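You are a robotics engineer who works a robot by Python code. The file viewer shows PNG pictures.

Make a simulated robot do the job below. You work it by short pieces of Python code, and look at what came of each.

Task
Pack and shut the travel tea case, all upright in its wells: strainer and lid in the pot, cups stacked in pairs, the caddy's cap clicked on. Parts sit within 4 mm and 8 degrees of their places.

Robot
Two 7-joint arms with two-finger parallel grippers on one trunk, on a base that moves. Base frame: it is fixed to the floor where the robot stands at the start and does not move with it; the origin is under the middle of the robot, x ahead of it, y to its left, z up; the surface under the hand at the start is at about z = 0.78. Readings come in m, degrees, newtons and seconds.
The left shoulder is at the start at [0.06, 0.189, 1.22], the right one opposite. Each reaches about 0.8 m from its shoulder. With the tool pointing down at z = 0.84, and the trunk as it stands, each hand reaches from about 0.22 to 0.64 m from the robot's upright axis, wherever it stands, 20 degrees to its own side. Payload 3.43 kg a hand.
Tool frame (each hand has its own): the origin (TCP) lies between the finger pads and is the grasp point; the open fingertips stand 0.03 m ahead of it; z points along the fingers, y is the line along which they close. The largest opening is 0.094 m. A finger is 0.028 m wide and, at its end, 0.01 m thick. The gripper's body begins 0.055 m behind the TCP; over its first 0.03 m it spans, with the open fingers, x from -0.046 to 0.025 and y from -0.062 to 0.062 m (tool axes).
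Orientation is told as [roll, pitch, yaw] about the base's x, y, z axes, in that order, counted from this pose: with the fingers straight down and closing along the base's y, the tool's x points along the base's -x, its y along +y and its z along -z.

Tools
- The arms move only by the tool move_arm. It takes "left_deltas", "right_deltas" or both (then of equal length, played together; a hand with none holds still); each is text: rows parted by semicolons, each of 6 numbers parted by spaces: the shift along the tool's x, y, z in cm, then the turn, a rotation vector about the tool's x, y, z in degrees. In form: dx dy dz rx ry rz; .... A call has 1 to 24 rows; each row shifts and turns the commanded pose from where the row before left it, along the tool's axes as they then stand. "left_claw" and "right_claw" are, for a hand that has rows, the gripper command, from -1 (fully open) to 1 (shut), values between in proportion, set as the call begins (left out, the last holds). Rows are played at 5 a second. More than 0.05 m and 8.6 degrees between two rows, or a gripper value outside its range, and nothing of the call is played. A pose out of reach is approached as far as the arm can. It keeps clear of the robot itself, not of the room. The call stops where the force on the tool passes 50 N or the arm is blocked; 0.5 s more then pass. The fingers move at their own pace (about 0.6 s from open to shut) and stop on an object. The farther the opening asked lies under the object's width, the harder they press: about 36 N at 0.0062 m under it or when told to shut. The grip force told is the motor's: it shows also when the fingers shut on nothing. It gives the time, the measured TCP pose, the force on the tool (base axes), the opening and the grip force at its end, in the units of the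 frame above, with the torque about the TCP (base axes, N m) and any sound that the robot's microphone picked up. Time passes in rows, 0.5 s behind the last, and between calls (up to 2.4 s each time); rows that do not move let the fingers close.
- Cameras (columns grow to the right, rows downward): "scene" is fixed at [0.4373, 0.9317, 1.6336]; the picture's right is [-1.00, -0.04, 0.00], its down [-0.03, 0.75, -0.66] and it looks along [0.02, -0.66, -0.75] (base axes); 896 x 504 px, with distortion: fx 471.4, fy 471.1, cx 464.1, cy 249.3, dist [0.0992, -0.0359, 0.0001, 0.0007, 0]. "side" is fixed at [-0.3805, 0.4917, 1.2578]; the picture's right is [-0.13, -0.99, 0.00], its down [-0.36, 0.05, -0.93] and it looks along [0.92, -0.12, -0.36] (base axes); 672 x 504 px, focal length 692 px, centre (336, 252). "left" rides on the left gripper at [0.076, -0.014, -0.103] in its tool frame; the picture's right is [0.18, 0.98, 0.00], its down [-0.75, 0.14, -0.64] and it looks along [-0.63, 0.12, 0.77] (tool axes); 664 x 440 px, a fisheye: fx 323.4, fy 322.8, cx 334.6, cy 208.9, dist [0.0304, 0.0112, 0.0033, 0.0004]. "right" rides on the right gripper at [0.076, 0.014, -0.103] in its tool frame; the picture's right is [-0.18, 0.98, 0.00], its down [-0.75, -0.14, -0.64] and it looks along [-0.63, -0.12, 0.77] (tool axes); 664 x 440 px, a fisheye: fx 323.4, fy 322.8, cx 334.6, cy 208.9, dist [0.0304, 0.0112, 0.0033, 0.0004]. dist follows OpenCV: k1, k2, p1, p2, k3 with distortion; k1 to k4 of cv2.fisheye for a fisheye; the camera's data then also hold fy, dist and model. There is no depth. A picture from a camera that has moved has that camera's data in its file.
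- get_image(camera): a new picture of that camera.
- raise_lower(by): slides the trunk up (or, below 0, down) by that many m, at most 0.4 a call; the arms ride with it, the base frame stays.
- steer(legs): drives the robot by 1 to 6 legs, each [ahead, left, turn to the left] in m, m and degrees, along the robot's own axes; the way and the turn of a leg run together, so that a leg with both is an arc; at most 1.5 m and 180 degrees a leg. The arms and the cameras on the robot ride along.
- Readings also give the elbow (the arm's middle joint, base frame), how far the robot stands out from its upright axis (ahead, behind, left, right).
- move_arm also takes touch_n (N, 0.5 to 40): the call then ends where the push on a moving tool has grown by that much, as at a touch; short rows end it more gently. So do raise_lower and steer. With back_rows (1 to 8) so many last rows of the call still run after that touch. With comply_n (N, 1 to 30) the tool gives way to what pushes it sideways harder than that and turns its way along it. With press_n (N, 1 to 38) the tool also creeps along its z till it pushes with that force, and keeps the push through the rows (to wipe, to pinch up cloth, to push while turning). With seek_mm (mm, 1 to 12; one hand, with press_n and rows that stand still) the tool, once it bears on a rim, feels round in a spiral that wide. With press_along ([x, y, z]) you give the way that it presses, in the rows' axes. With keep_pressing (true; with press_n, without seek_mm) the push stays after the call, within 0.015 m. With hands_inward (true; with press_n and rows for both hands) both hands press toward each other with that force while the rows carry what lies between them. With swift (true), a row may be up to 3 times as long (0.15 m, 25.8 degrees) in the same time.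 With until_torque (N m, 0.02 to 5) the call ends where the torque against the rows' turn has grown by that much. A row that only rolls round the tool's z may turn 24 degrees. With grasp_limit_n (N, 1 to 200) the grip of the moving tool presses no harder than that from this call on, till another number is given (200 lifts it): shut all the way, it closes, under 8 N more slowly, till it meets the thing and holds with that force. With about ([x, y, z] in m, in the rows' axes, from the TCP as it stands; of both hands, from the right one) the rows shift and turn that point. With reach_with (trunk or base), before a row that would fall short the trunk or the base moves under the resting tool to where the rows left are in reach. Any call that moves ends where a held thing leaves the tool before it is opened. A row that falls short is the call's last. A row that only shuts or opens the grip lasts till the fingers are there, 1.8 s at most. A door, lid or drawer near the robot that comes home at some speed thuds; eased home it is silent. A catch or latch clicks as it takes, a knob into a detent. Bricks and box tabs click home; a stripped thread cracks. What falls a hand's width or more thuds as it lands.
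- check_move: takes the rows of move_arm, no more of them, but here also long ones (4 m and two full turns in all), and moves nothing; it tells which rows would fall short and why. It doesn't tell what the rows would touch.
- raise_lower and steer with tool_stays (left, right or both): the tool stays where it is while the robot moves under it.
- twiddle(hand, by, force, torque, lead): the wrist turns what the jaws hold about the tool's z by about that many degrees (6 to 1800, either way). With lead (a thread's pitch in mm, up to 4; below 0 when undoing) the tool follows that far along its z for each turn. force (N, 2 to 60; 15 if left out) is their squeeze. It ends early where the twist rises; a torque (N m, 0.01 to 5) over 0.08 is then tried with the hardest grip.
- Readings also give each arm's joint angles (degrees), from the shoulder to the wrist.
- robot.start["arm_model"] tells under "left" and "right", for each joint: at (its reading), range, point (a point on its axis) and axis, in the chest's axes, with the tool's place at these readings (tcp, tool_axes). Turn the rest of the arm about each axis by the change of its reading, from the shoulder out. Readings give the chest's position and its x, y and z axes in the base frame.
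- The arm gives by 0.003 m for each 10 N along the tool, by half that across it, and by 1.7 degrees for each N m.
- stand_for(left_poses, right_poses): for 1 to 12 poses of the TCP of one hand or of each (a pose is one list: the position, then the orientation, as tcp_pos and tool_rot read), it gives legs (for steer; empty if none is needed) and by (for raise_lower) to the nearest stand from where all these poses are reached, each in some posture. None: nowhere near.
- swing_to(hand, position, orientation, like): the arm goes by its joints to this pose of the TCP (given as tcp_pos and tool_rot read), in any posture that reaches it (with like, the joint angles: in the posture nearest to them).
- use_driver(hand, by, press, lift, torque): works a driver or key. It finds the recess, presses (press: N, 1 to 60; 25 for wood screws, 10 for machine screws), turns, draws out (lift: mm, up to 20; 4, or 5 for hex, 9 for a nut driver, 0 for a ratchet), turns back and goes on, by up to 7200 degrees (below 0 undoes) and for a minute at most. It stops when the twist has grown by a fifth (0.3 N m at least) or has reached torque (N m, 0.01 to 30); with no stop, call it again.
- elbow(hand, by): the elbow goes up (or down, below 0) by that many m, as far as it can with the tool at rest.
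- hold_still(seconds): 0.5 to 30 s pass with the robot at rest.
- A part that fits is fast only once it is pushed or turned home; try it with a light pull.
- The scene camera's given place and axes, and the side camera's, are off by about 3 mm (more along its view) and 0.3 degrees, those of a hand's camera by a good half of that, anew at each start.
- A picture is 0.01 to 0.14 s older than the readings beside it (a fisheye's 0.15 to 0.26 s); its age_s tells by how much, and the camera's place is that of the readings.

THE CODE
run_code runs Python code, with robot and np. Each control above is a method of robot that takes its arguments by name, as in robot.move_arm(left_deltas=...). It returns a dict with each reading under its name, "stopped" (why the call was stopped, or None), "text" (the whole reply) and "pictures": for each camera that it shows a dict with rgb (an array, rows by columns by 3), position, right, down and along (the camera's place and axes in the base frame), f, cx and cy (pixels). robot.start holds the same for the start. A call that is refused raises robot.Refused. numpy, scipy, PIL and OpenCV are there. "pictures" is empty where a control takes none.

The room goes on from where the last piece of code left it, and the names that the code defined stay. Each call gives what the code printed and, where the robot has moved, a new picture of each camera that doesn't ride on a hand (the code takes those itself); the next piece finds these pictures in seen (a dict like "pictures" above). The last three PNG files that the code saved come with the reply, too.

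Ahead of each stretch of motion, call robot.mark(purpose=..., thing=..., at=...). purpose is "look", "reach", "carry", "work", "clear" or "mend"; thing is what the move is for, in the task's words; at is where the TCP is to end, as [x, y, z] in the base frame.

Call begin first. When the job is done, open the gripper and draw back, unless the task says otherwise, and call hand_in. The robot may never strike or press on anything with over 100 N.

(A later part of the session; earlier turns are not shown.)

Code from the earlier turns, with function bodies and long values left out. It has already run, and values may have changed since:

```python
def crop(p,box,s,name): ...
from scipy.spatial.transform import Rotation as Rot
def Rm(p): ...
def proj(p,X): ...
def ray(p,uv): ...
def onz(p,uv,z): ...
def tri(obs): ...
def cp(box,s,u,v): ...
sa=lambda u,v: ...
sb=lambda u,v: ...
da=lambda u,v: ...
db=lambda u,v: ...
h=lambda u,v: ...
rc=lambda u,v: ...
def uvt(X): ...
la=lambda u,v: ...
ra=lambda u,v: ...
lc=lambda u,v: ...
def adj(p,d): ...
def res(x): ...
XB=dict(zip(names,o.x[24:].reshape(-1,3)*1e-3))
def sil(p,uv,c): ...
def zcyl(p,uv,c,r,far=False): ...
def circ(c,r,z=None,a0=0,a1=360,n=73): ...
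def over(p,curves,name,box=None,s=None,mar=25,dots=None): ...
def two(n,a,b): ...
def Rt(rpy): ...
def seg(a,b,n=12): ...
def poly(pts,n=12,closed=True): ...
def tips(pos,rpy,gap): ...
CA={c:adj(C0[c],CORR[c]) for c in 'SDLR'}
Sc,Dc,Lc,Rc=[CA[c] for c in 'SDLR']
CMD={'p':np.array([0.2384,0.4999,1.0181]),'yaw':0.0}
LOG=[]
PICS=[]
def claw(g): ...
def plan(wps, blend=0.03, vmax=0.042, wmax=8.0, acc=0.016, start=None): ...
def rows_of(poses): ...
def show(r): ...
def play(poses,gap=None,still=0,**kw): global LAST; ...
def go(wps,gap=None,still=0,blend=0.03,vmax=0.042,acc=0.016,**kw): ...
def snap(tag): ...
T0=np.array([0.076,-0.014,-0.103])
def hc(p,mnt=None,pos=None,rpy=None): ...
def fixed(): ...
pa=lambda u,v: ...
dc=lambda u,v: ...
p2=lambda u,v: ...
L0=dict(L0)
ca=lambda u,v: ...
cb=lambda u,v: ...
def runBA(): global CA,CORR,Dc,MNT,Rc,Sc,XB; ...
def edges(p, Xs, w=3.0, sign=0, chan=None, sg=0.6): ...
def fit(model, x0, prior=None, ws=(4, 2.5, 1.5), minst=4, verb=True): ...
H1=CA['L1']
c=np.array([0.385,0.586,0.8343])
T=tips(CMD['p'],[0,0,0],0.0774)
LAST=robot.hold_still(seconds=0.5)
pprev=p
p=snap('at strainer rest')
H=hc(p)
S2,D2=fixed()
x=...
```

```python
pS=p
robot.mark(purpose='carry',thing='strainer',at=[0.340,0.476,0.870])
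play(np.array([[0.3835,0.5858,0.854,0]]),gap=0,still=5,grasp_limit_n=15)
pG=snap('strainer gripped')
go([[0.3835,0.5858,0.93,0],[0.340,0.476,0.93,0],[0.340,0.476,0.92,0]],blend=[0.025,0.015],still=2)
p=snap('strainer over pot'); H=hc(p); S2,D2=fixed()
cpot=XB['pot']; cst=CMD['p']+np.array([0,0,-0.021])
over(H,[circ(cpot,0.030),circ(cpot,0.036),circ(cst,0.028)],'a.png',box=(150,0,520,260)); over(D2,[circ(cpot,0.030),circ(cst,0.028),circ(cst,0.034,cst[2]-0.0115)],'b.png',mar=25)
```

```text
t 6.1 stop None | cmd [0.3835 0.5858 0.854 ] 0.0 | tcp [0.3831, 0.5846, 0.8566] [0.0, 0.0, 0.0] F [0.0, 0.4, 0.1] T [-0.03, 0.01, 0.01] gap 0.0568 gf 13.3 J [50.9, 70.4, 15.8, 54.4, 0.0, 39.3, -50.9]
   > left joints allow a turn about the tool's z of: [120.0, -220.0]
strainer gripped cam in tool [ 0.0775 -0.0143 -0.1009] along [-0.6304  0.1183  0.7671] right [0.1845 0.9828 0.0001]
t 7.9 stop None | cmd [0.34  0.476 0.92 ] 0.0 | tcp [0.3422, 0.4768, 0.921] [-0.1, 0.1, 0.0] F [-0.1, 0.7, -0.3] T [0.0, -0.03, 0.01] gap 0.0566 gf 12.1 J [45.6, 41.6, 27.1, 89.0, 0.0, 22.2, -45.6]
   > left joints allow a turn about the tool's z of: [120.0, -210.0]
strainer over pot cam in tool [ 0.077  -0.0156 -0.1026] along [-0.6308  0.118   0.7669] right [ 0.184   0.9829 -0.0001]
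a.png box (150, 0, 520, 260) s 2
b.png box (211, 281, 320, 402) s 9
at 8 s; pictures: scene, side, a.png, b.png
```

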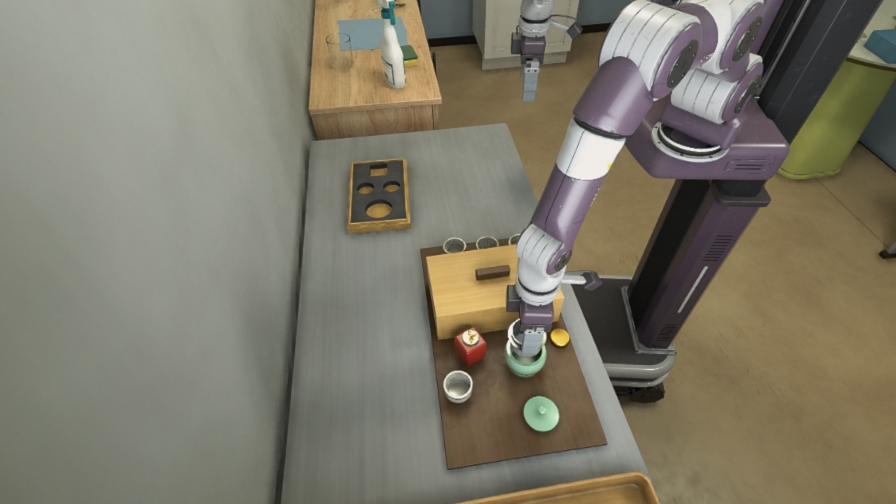

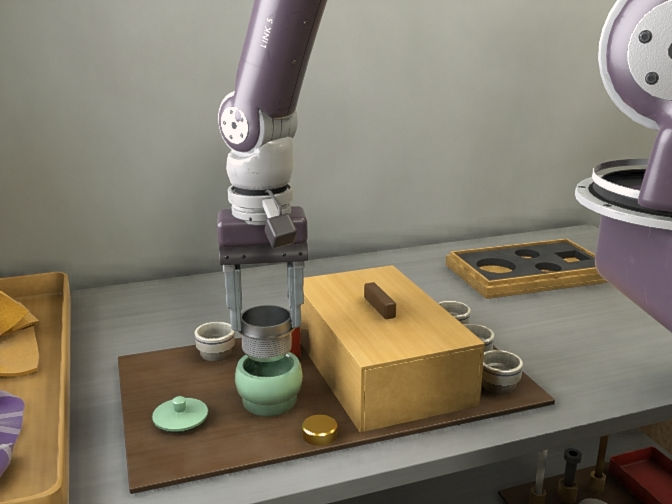

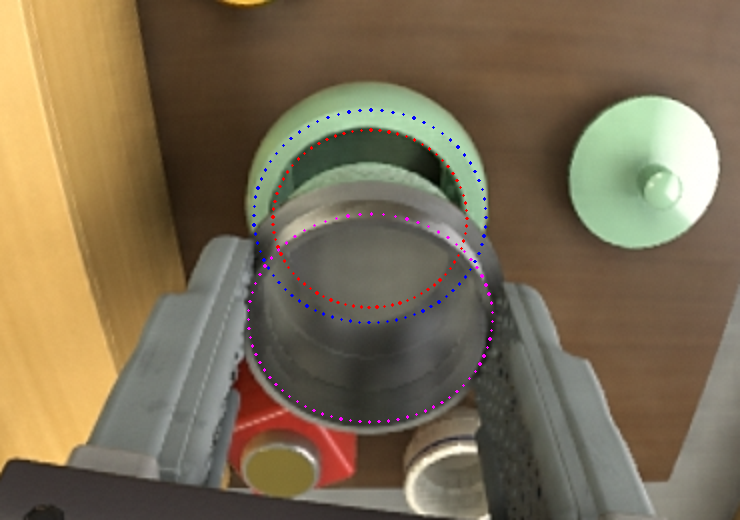

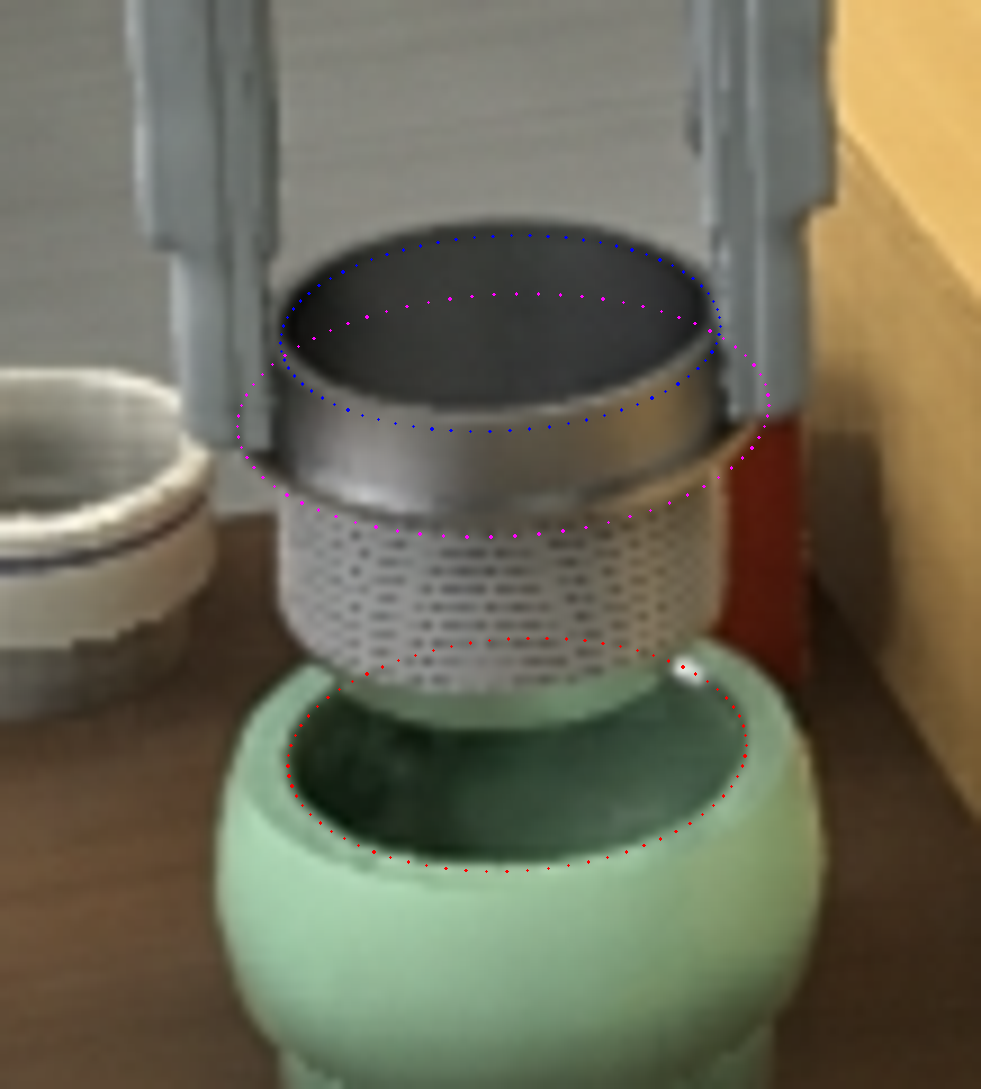

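```python
AM=robot.start['arm_model']['left']
def fk(r):
    q=np.array(r['left_joint angles'])-AM['at']; X=np.array(AM['tcp'],float)
    for j in range(6,-1,-1):
        a=np.array(AM['axis'][j]); a=a/np.linalg.norm(a); o=np.array(AM['point'][j]); X=o+Rot.from_rotvec(a*np.radians(q[j])).apply(X-o)
    return np.array(r['chest position'])+np.array(r['chest axes']).T@X
for c_,y_,r in LOG: print(((np.array(r['left_tcp_pos'])-c_)*1e3).round(1),((fk(r)-c_)*1e3).round(1),r['chest position'],r['chest axes'][2])
for q in [L0]+PICS: print(((q['position']-Rt([0,0,q['cyaw']])@T0-q['cmd'])*1e3).round(1))
pP=p
xp=fit(lambda x:[(Dc,circ(x,x[3]),0),(Sc,circ(x,x[3]),0),(CA['L'],circ(x,x[3]),0)],list(cpot)+[0.03],ws=(2,1.5))
xh=fit(lambda x:[(H,circ(x,xp[3],xp[2],105,255),0)],xp[:2],ws=(3,2,1.5))
xs=fit(lambda x:[(H,circ(x,x[3]),0),(D2,circ(x,x[3]),0)],[0.340,0.476,0.901,0.0275],ws=(3,2,1.5))
xs2=fit(lambda x:[(H,circ(x,0.0275),0)],[0.340,0.476,0.901],ws=(3,2,1.5))
xl=fit(lambda x:[(Dc,circ(x,x[3],None,-80,80),0),(Sc,circ(x,x[3],None,190,350),0),(CA['L'],circ(x,x[3],None,-50,110),0)],list(XB['lid'])+[0.032],ws=(2,1.5))
xl2=fit(lambda x:[(H,circ(x,x[2],xl[2],-20,150),0)],[xl[0],xl[1],xl[3]],ws=(3,2,1.5))
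over(H,[circ(xh,xp[3],xp[2]),circ(xs2,0.0275),circ(xl2,xl2[2],xl[2])],'a.png',mar=12)
```

```text
[-0.9 -1.   1.5] [-2.2 -4.3  2.1] [0.0017, 0.0005, 1.2195] [0.0014, 0.0016, 1.0]
[ 0.5 -1.4  1.4] [-0.9 -2.7  2.8] [0.0016, 0.0005, 1.2195] [0.0013, 0.0015, 1.0]
[-0.4 -1.2  2.6] [-2.1 -3.1  2.7] [0.0015, 0.0003, 1.2195] [0.0013, 0.0014, 1.0]
[2.2 0.8 1. ] [ 1.3 -0.5  2.8] [0.0019, 0.0016, 1.2207] [0.0013, 0.0013, 1.0]
[-0.8 -0.6 -1.4]
[-0.9 -2.8  0.7]
[-0.1 -0.6  2.1]
[-0.1 -0.6  2.1]
[ 0.  -0.6  2.1]
[-1.9 -1.5  0.5]
[ 1.4 -0.6  0.8]
  fit [0.3407 0.476  0.8373 0.0296] [(73, 0.3), (73, 0.1), (73, 0.2)]
  fit [0.3389 0.475 ] [(72, 0.2)]
  fit [0.3396 0.4759 0.9018 0.0278] [(58, 0.38), (73, 0.22)]
  fit [0.3387 0.4751 0.9032] [(61, 0.32)]
  fit [0.3152 0.5798 0.7959 0.0313] [(67, 0.12), (73, 0.09), (73, 0.12)]
  fit [0.3137 0.5779 0.031 ] [(73, 0.1)]
a.png box (259, 35, 521, 224) s 4
at 8 s; pictures: a.png
```

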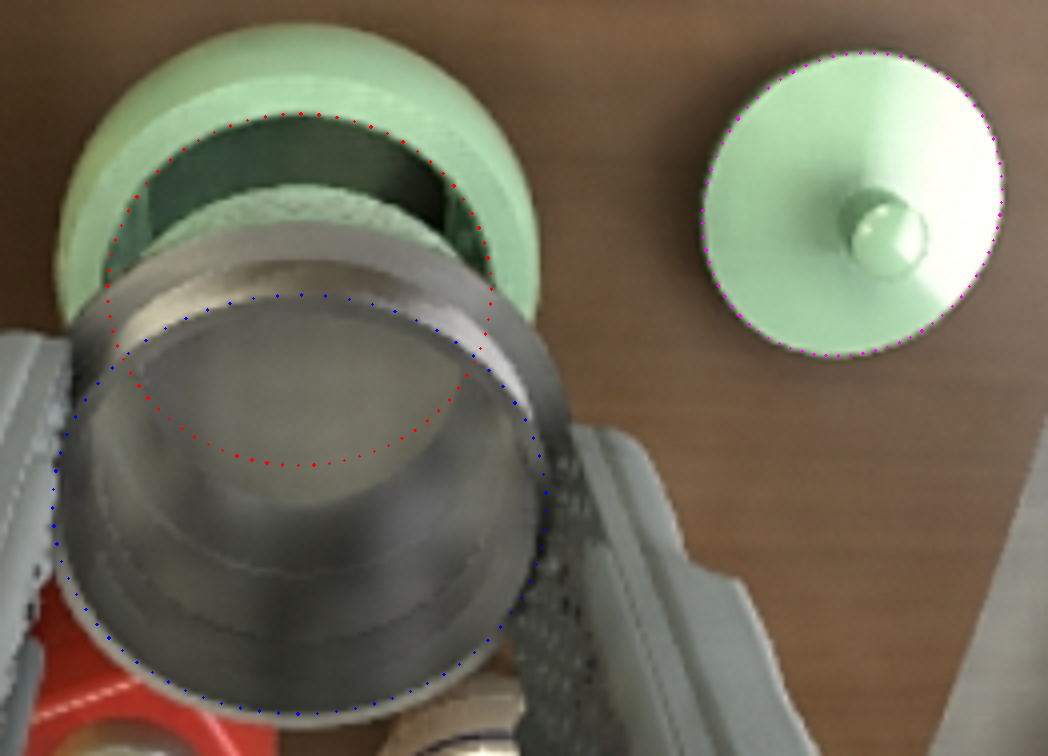

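```python
robot.mark(purpose='carry',thing='strainer',at=[0.3405,0.476,0.868])
r=go([[0.3405,0.476,0.910,0],[0.3405,0.476,0.8655,0]],blend=0.003,vmax=0.005,acc=0.004,touch_n=2.5)
p=snap('strainer in pot'); S2,D2=fixed()
crop(D2,(210,310,330,430),8,'a.png'); crop(p,(150,0,520,260),3,'b.png')
```

```text
t 10.9 stop stopped in row 12 (left hand): the force on the tool changed by as much as was asked; the commanded pose now lies on the row's line, as far along as the tool got | cmd [0.3405 0.476  0.8655] 0.0 | tcp [0.3408, 0.4738, 0.8722] [-0.1, 0.0, 0.0] F [0.0, -0.6, 0.8] T [-0.06, -0.05, 0.04] gap 0.0566 gf 12.1 J [45.7, 48.9, 28.7, 84.5, 0.2, 17.9, -45.9]
   > left joints allow a turn about the tool's z of: [120.0, -210.0]
   > stopped in row 12 (left hand): the force on the tool changed by as much as was asked; the commanded pose now lies on the row's line, as far along as the tool got
strainer in pot cam in tool [ 0.0783 -0.0143 -0.1031] along [-0.6315  0.1181  0.7664] right [0.1856 0.9827 0.0016]
at 11 s; pictures: scene, side, a.png, b.png
```

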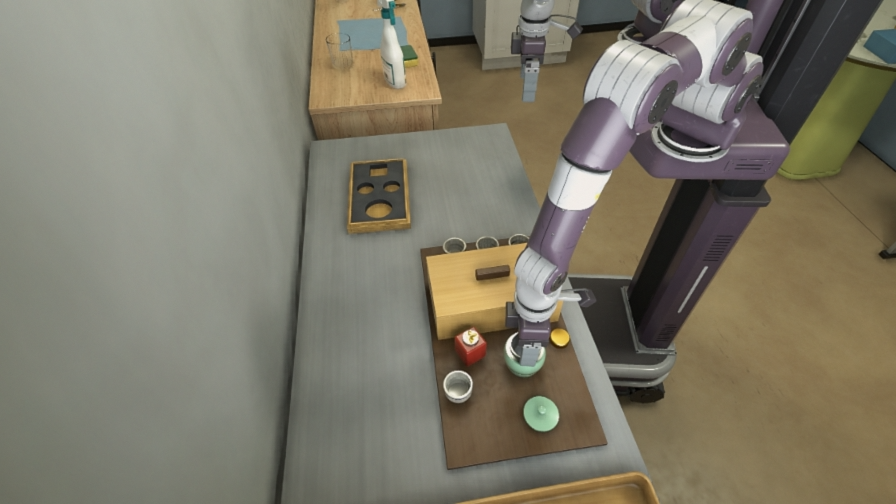

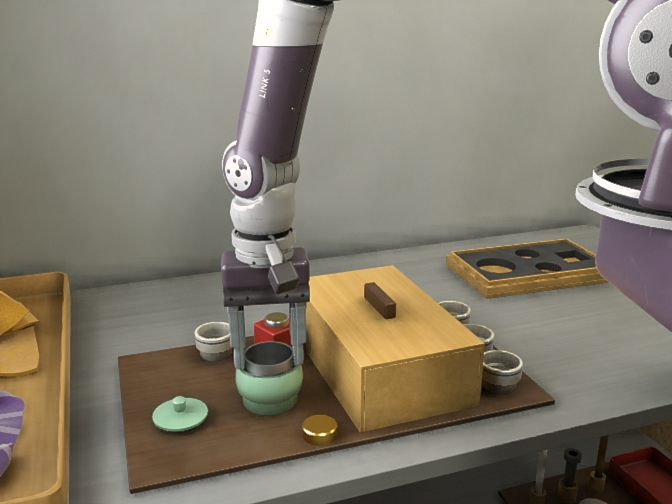

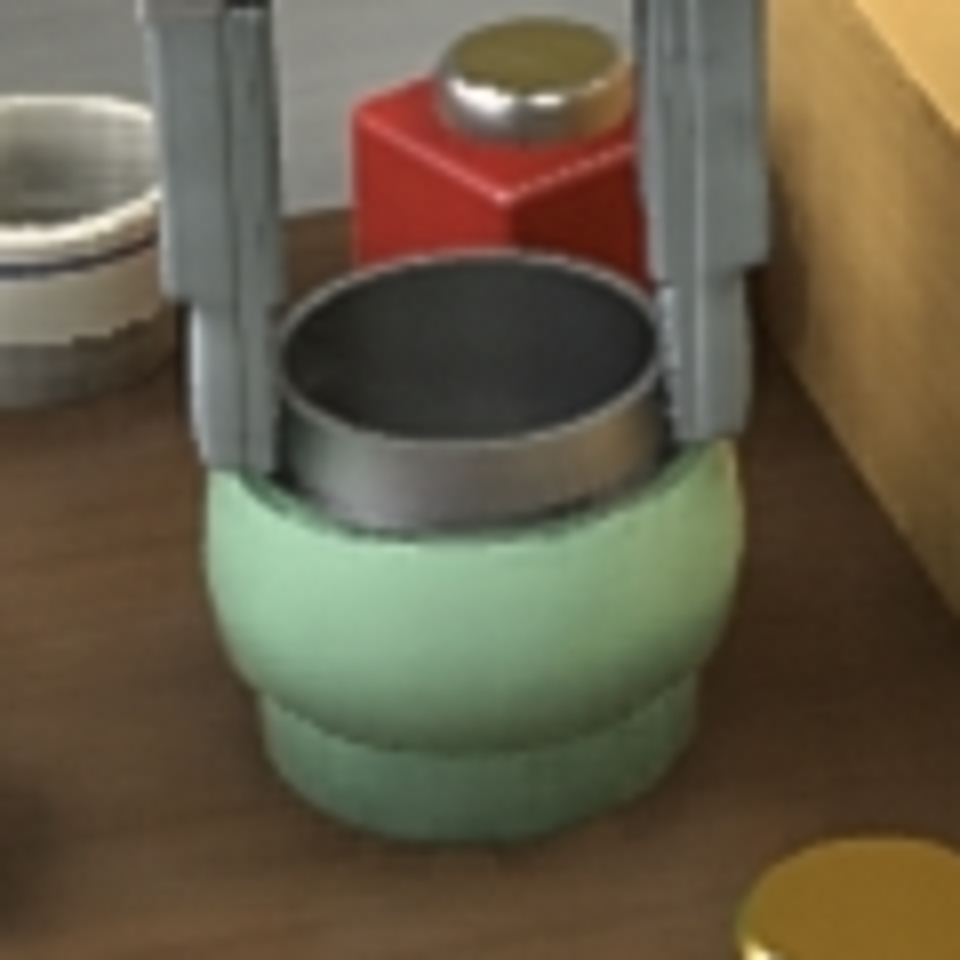

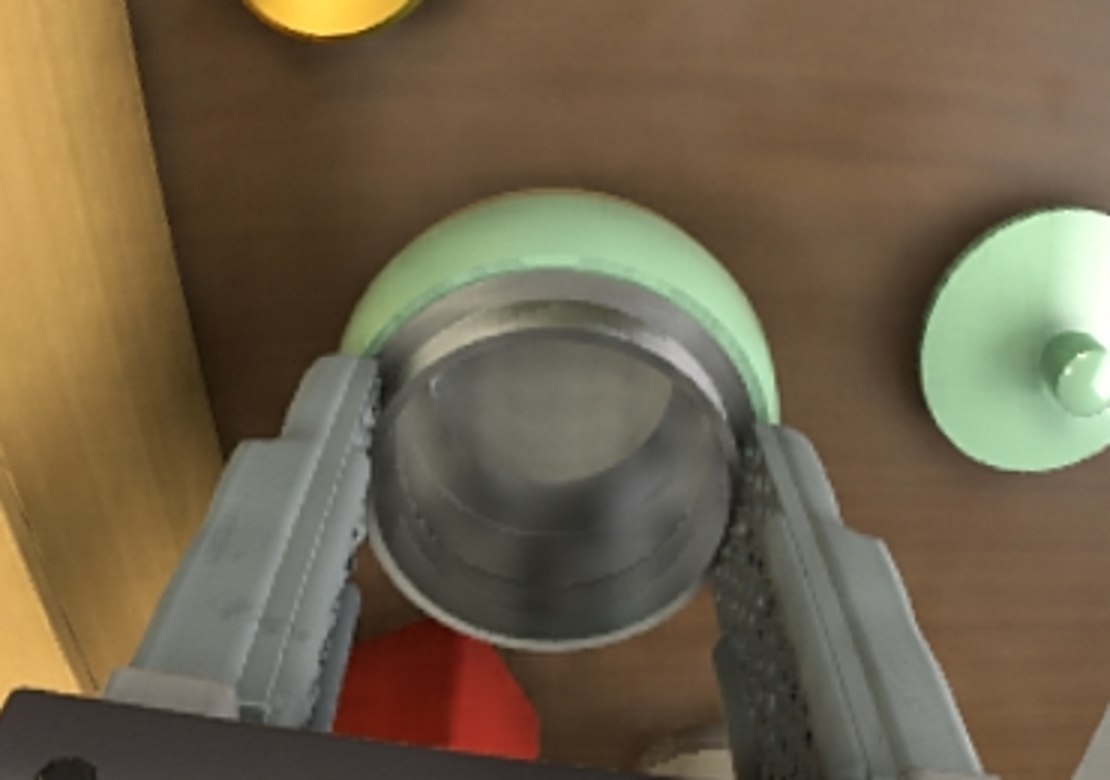

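```python
CMD['p']=np.array([0.3407,0.4753,0.872])
def here(n=1): return np.array([np.r_[CMD['p'],CMD['yaw']]]*n)
robot.mark(purpose='clear',thing='strainer',at=[0.3407,0.4753,0.905])
play(np.vstack([here(2),plan([[0.3407,0.4753,0.905,0]])]),gap=0.072)
robot.mark(purpose='reach',thing='pot lid',at=[0.315,0.5797,0.833])
go([[0.315,0.5797,0.905,0],[0.315,0.5797,0.865,0]],gap=0.032,still=2,blend=0.03)
p=snap('over lid'); H=hc(p); S2,D2=fixed(); pL=p
xl2=fit(lambda x:[(H,circ(x,0.0312,None,-80,80),0),(H,circ(x,0.0312,x[2]-0.002,110,250),0)],xl[:3],ws=(5,3,1.5))
T=tips(CMD['p'],[0,0,0],0.0334)
over(H,[circ(xl,xl[3]),circ(xl2,0.0312),circ(xl2,0.007,0.8135)],'a.png',box=(100,0,500,260)); over(D2,[circ(xl,xl[3])]+T,'b.png',box=(130,310,330,450))
```

```text
t 12.5 stop None | cmd [0.3407 0.4753 0.905 ] 0.0 | tcp [0.3393, 0.4755, 0.9059] [-0.1, 0.1, 0.0] F [0.0, 0.2, 0.9] T [0.01, 0.0, 0.01] gap 0.0716 gf 0.1 J [45.6, 43.7, 28.0, 87.7, 0.1, 20.7, -45.8]
   > left joints allow a turn about the tool's z of: [120.0, -210.0]
t 14.6 stop None | cmd [0.315  0.5797 0.865 ] 0.0 | tcp [0.3124, 0.5796, 0.8651] [0.0, 0.3, -0.1] F [-0.7, 0.4, 0.2] T [0.03, -0.01, 0.0] gap 0.0323 gf 0.0 J [56.9, 60.1, 21.2, 69.1, -0.5, 29.6, -56.6]
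   > left joints allow a turn about the tool's z of: [110.0, -230.0]
over lid cam in tool [ 0.0756 -0.0149 -0.1036] along [-0.6315  0.12    0.7661] right [ 0.185   0.9828 -0.0013]
  fit [0.3174 0.579  0.795 ] [(56, 0.12), (73, 0.2)]
a.png box (100, 0, 500, 260) s 2
b.png box (130, 310, 330, 450) s 5
at 15 s; pictures: scene, side, a.png, b.png
```

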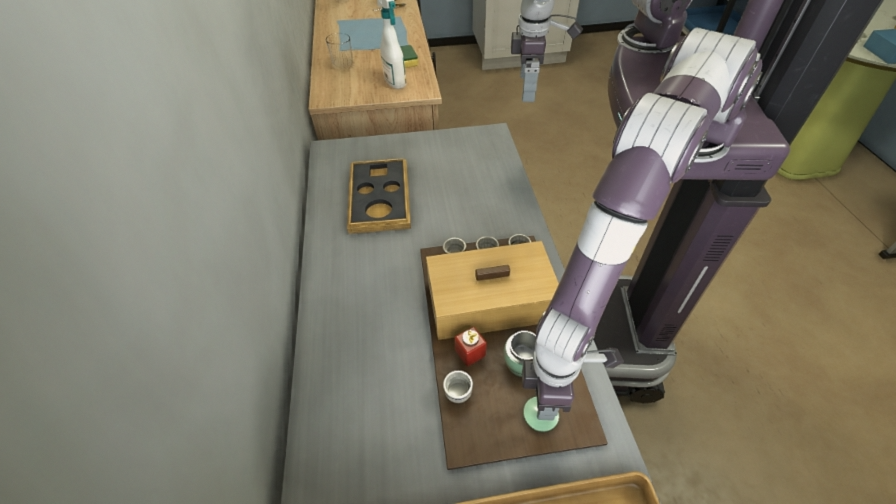

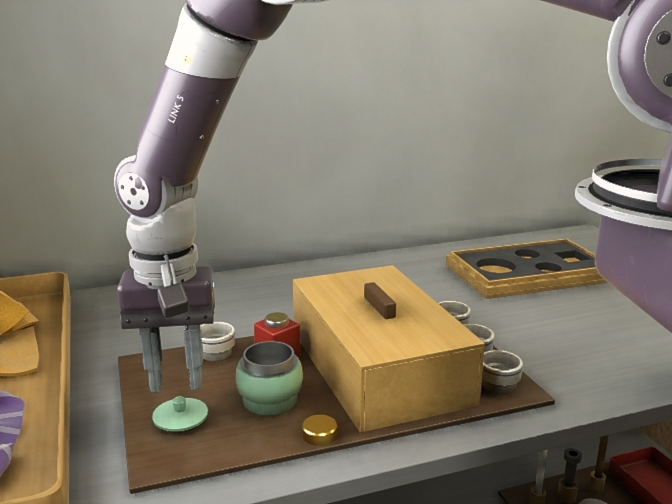

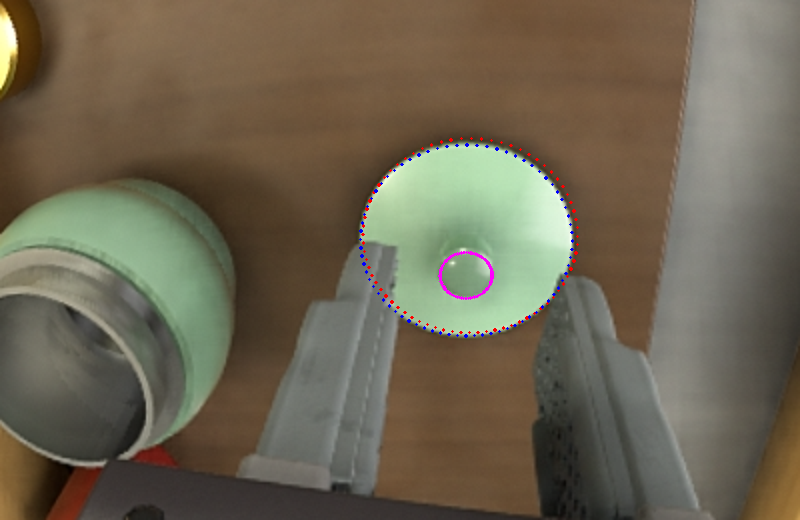

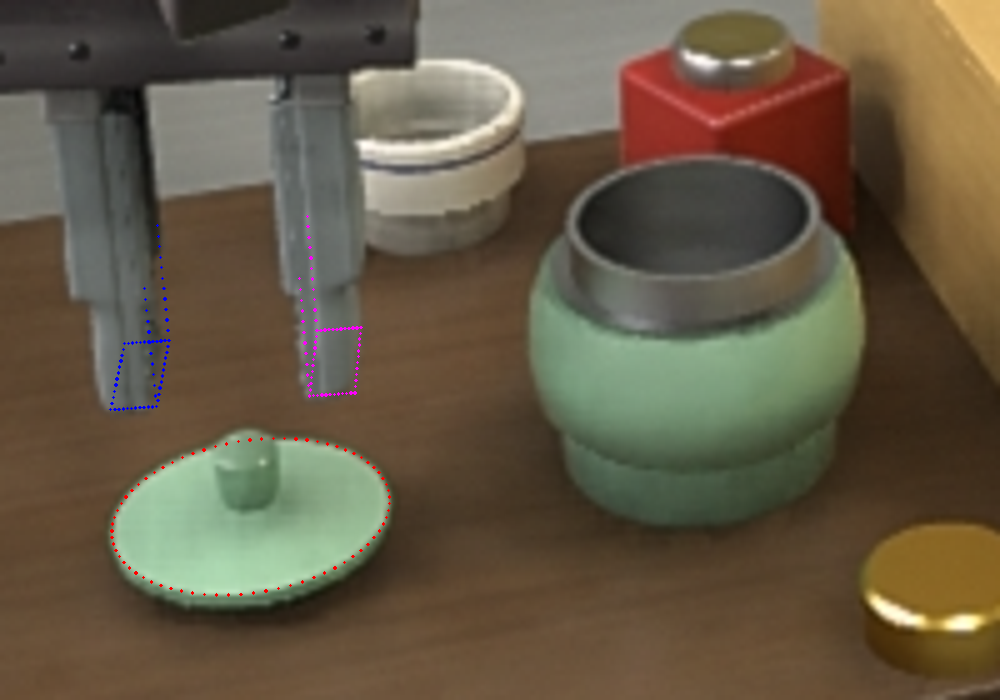

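```python
go([[0.317,0.579,0.8335,0]])
robot.mark(purpose='carry',thing='pot lid',at=[0.341,0.475,0.89])
play(here(4),gap=0,grasp_limit_n=15)
pG=snap('lid gripped')
assert 0.008<LAST['left_finger_gap']<0.02
go([[0.317,0.579,0.922,0],[0.341,0.475,0.922,0],[0.341,0.475,0.915,0]],blend=[0.025,0.015],still=2)
p=snap('lid over pot'); H=hc(p); S2,D2=fixed()
crop(D2,(210,290,330,410),8,'a.png'); crop(p,(200,30,480,240),4,'b.png')
```

```text
t 15.4 stop None | cmd [0.317  0.579  0.8335] 0.0 | tcp [0.3173, 0.5784, 0.8327] [0.0, 0.3, -0.2] F [0.7, 1.3, 0.0] T [0.01, -0.03, 0.01] gap 0.0323 gf 0.0 J [56.5, 65.8, 20.8, 64.9, -0.7, 28.3, -56.0]
   > left joints allow a turn about the tool's z of: [110.0, -220.0]
t 17.4 stop None | cmd [0.317  0.579  0.8335] 0.0 | tcp [0.317, 0.5784, 0.8331] [0.0, 0.1, -0.2] F [0.2, 1.0, 1.5] T [0.03, -0.02, 0.01] gap 0.0137 gf 13.2 J [56.6, 65.8, 20.8, 64.9, -0.2, 28.4, -56.6]
   > left joints allow a turn about the tool's z of: [110.0, -220.0]
lid gripped cam in tool [ 0.0766 -0.0149 -0.1022] along [-0.6308  0.1195  0.7666] right [ 0.184   0.983  -0.0019]
t 19.3 stop None | cmd [0.341 0.475 0.915] 0.0 | tcp [0.341, 0.4749, 0.917] [-0.1, 0.2, -0.2] F [-0.6, -0.1, -0.7] T [-0.02, 0.02, 0.01] gap 0.0137 gf 13.3 J [45.4, 41.5, 28.6, 87.9, -0.2, 22.1, -45.4]
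   > left joints allow a turn about the tool's z of: [120.0, -210.0]
lid over pot cam in tool [ 0.0768 -0.0151 -0.102 ] along [-0.6316  0.117   0.7664] right [0.1839 0.983  0.0014]
at 19 s; pictures: scene, side, a.png, b.png
```

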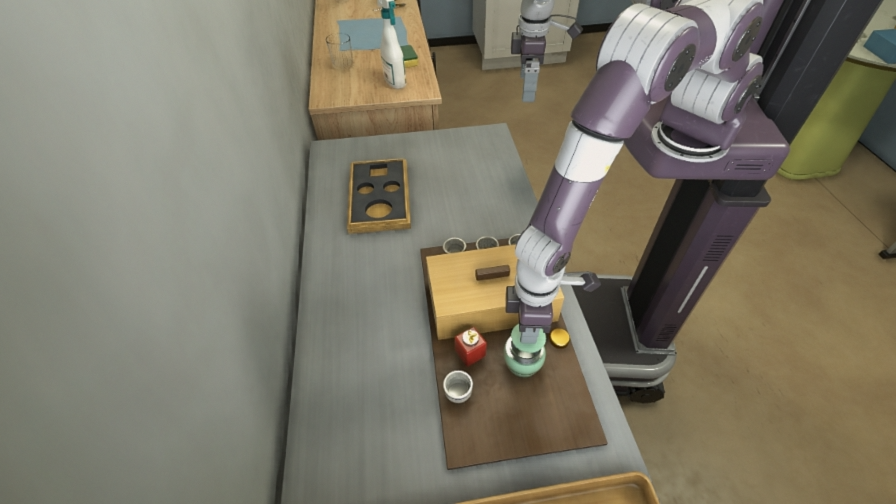

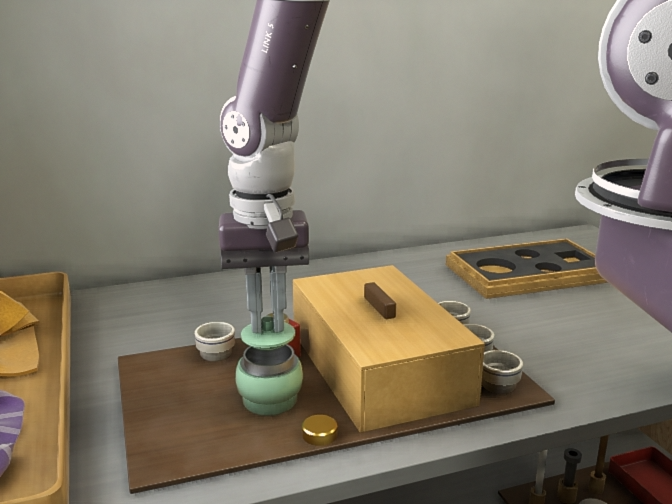

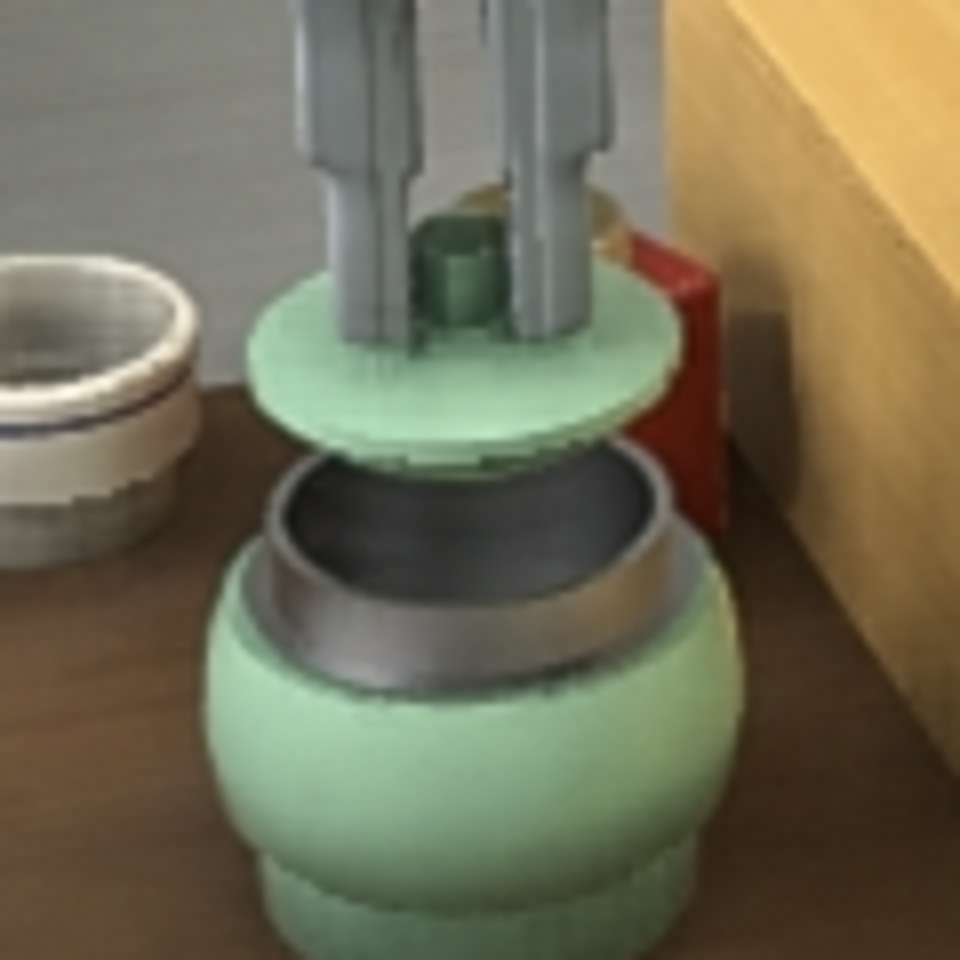

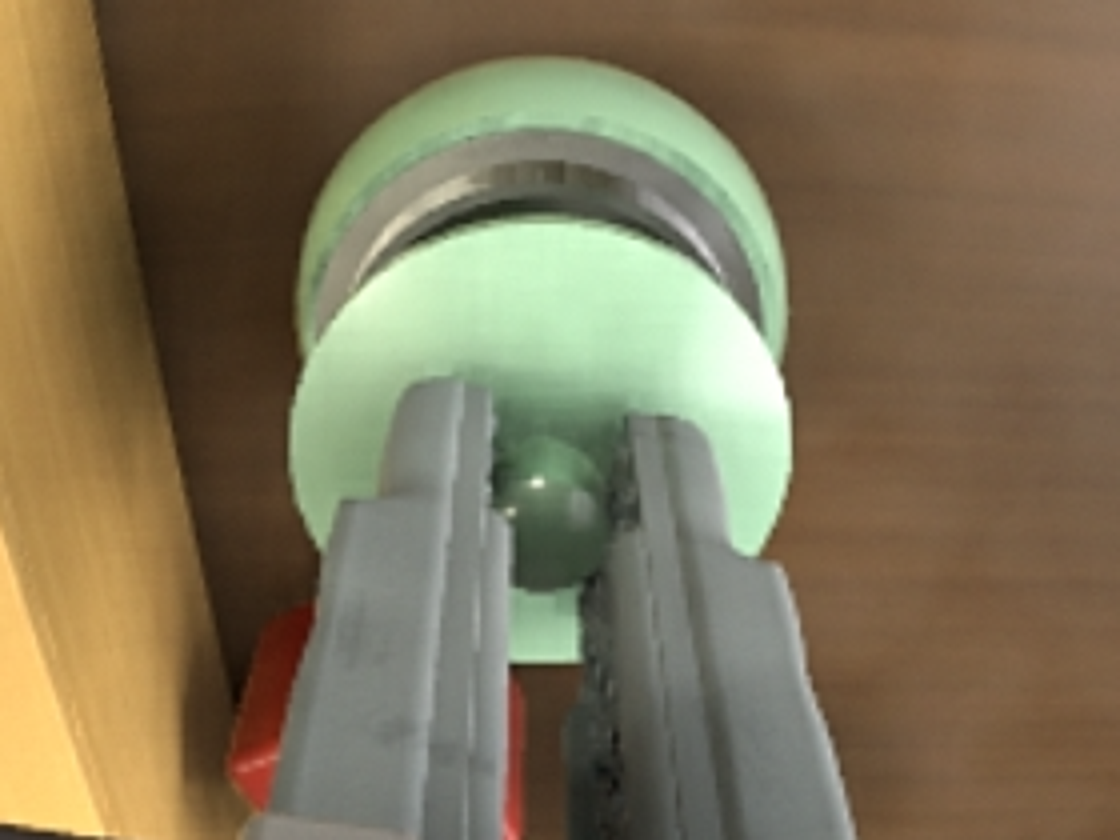

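```python
GRN=[-1,1.5,-0.5]
a=fit(lambda x:[(H,circ(x,0.0312,None,100,262),0),(H,circ(x,0.0312,x[2]+0.002,-4,10,15),0)],[0.341,0.475,0.876],ws=(5,3,1.5))
b=fit(lambda x:[(H,circ(x,x[2],0.838,112,250),1,GRN)],[0.341,0.475,0.034],ws=(4,2,1.5))
b2=fit(lambda x:[(H,circ(x,x[2],0.838,112,250),0,GRN)],[0.341,0.475,0.034],ws=(3,2,1.5))
s_=fit(lambda x:[(D2,circ([0.341,x[0],x[1]],x[2],None,70,280),0)],[0.475,0.85,0.0272],ws=(2,1.5))
l_=fit(lambda x:[(D2,circ([0.341,x[0],x[1]],x[2],None,45,120),0),(D2,circ([0.341,x[0],x[1]],x[2],None,-120,-50),0)],[0.475,0.878,0.0313],ws=(2,1.5))
over(H,[circ(a,0.0312),circ(b2,b2[2],0.838),circ(b2,0.0272,0.850)],'a.png',mar=12)
```

```text
fit [0.34   0.475  0.8765] [(73, 0.36), (9, 0.13)]
  fit [0.342  0.4751 0.034 ] [(73, 0.1)]
  fit [0.342  0.4751 0.034 ] [(73, 0.1)]
  fit [0.4752 0.8508 0.0271] [(73, 0.28)]
  fit [0.4749 0.8789 0.0317] [(73, 0.17), (73, 0.17)]
a.png box (260, 49, 409, 205) s 7
at 19 s; pictures: a.png
```

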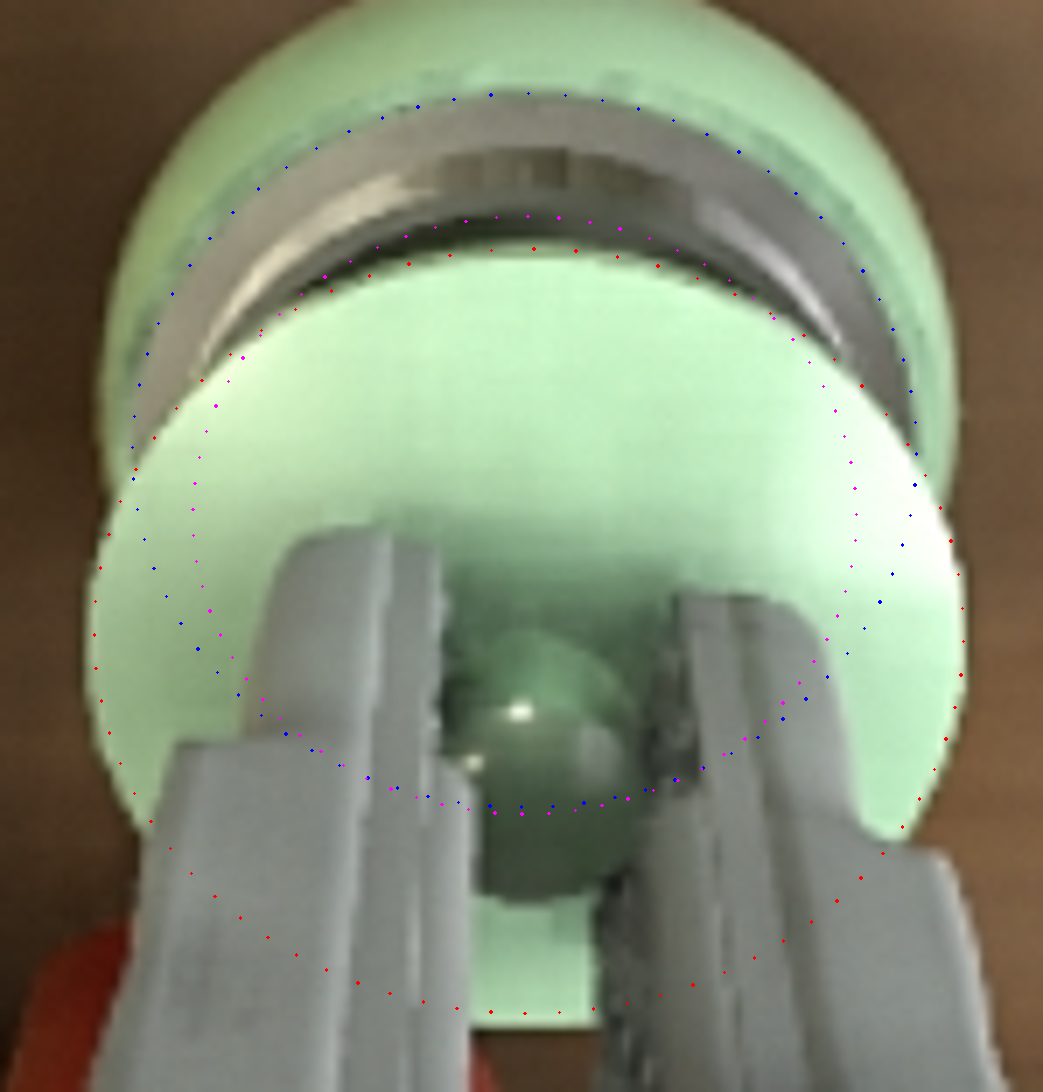

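```python
def down(x,y,z,touch=2.5,yaw=None,first=0.008,v=0.005,**kw):
    yaw=CMD['yaw'] if yaw is None else yaw
    r=go([[x,y,CMD['p'][2]-first,yaw],[x,y,z,yaw]],blend=0.003,vmax=v,acc=0.004,touch_n=touch,**kw)
    if r['stopped']:
        q=robot.get_image(camera='left')['pictures']['left']
        CMD['p'][2]=(r['left_tcp_pos'][2]+q['position'][2]-0.103+fk(r)[2]-0.001)/3; print('z now',CMD['p'][2])
    return r
robot.mark(purpose='carry',thing='pot lid',at=[0.3426,0.4751,0.89])
down(0.3426,0.4751,0.885)
p=snap('lid on'); S2,D2=fixed()
crop(D2,(210,300,330,420),8,'a.png'); crop(p,(200,30,480,240),4,'b.png')
```

```text
t 21.3 stop stopped in row 7 (left hand): the force on the tool changed by as much as was asked; the commanded pose now lies on the row's line, as far along as the tool got | cmd [0.3426 0.4751 0.885 ] 0.0 | tcp [0.3417, 0.4759, 0.8912] [0.0, 0.1, -0.2] F [1.1, 0.0, 0.8] T [0.03, -0.02, -0.04] gap 0.0137 gf 13.1 J [45.5, 45.8, 29.2, 85.0, -0.3, 20.0, -45.4]
   > left joints allow a turn about the tool's z of: [120.0, -210.0]
   > stopped in row 7 (left hand): the force on the tool changed by as much as was asked; the commanded pose now lies on the row's line, as far along as the tool got
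z now 0.8911584931558972
lid on cam in tool [ 0.0754 -0.014  -0.103 ] along [-0.63    0.1194  0.7673] right [ 0.1856  0.9826 -0.0005]
at 21 s; pictures: scene, side, a.png, b.png
```

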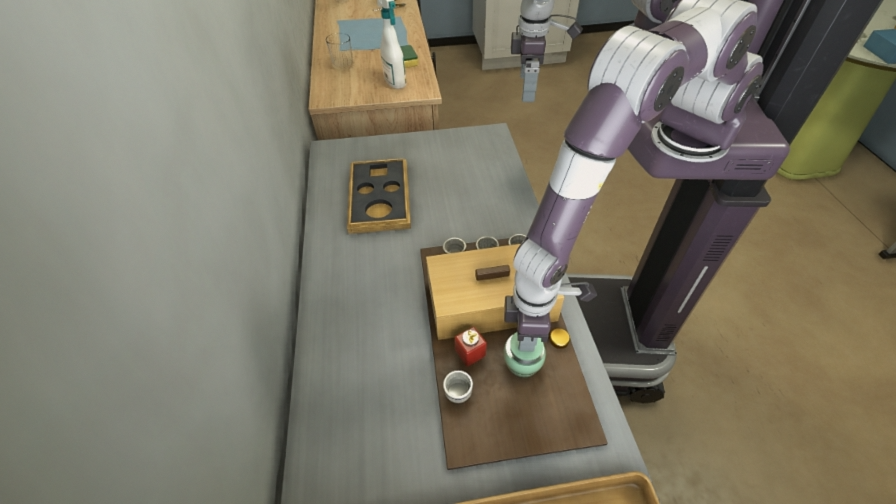

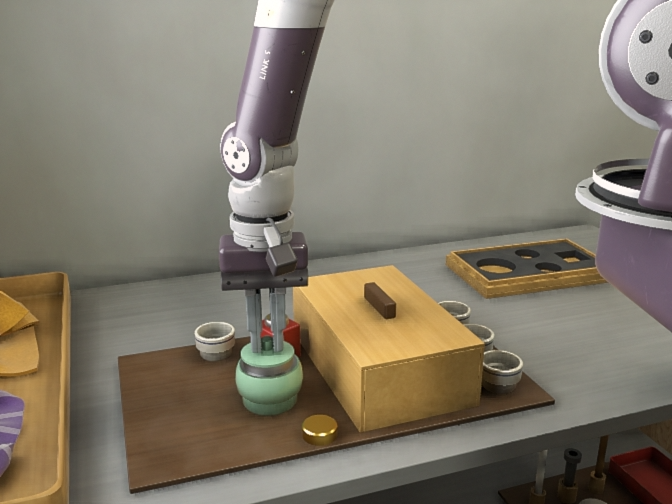

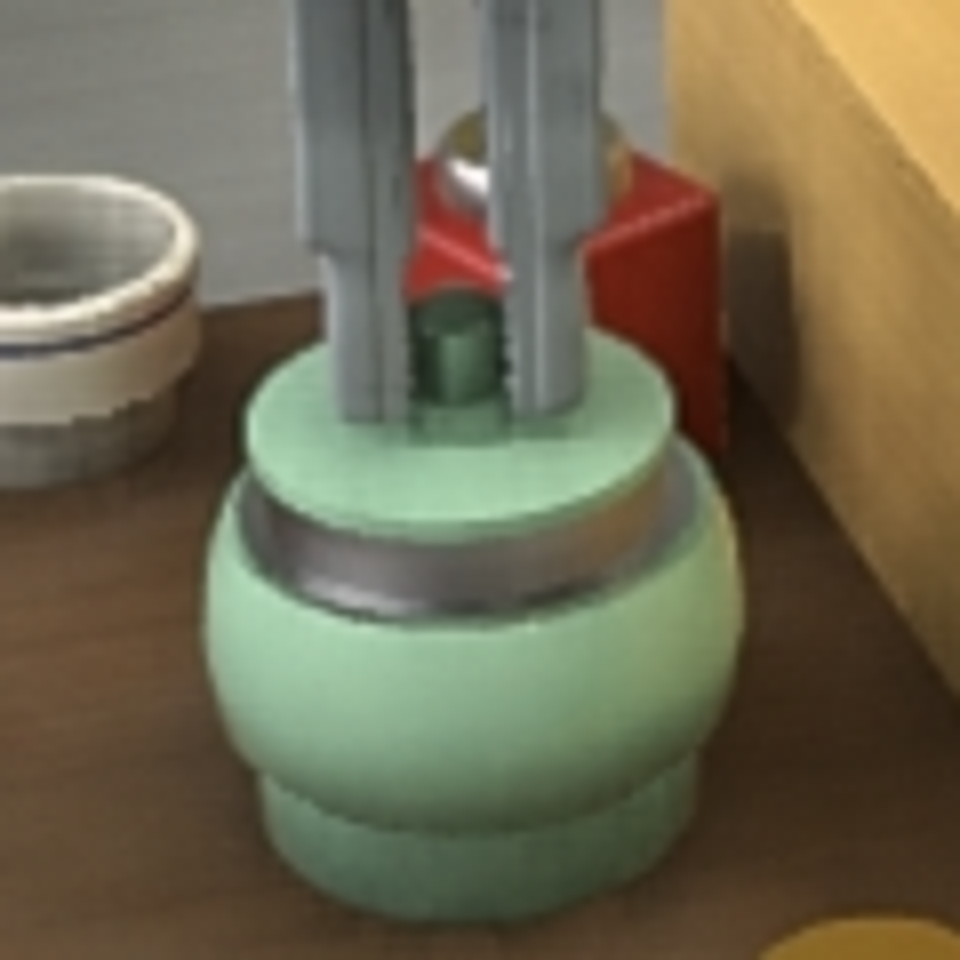

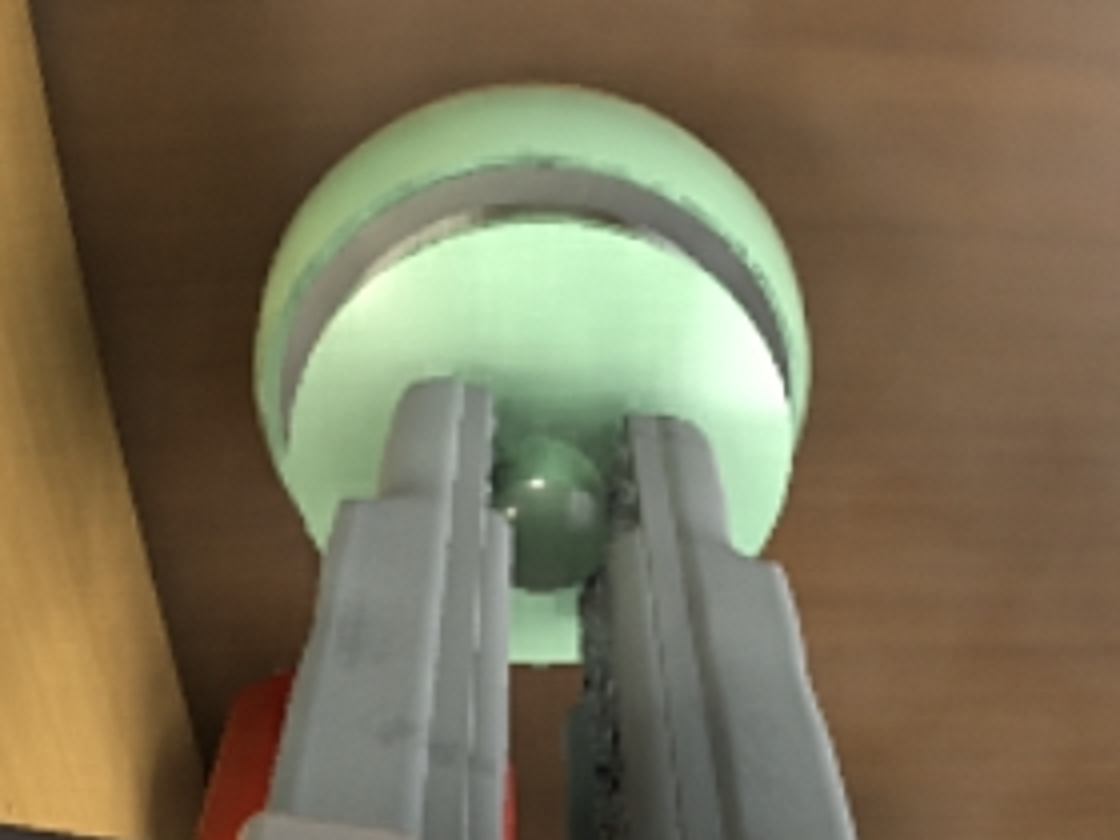

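```python
robot.mark(purpose='reach',thing="caddy's cap",at=[0.2665,0.4232,0.82])
x0,y0=CMD['p'][:2]
play(np.vstack([here(1),plan([[x0,y0,0.925,0],[0.2665,0.4232,0.925,-88],[0.2665,0.4232,0.885,-92]],blend=[0.015,0.02])]),gap=0.052,still=2)
p=snap('over cap'); H=hc(p); S2,D2=fixed(); pC=p
over(H,[circ(XB['cap'],0.0195),circ(XB['cap'],0.0195,0.7855),circ(XB['cad'],0.016)],'a.png',box=(0,0,664,280),s=2); crop(D2,(210,280,390,460),6,'b.png')
```

```text
t 25.3 stop None | cmd [0.2665 0.4232 0.885 ] -92.0 | tcp [0.2668, 0.4211, 0.885] [-0.1, -0.2, -91.9] F [-0.2, 0.8, 0.0] T [0.01, -0.03, -0.01] gap 0.0519 gf 0.1 J [48.5, 35.6, 39.6, 100.3, 0.4, 4.7, -140.8]
   > left joints allow a turn about the tool's z of: [190.0, -360.0]
over cap cam in tool [ 0.0758 -0.0149 -0.1022] along [-0.6308  0.1167  0.7671] right [0.184  0.9829 0.0018]
a.png box (0, 0, 664, 280) s 2
at 25 s; pictures: scene, side, a.png, b.png
```

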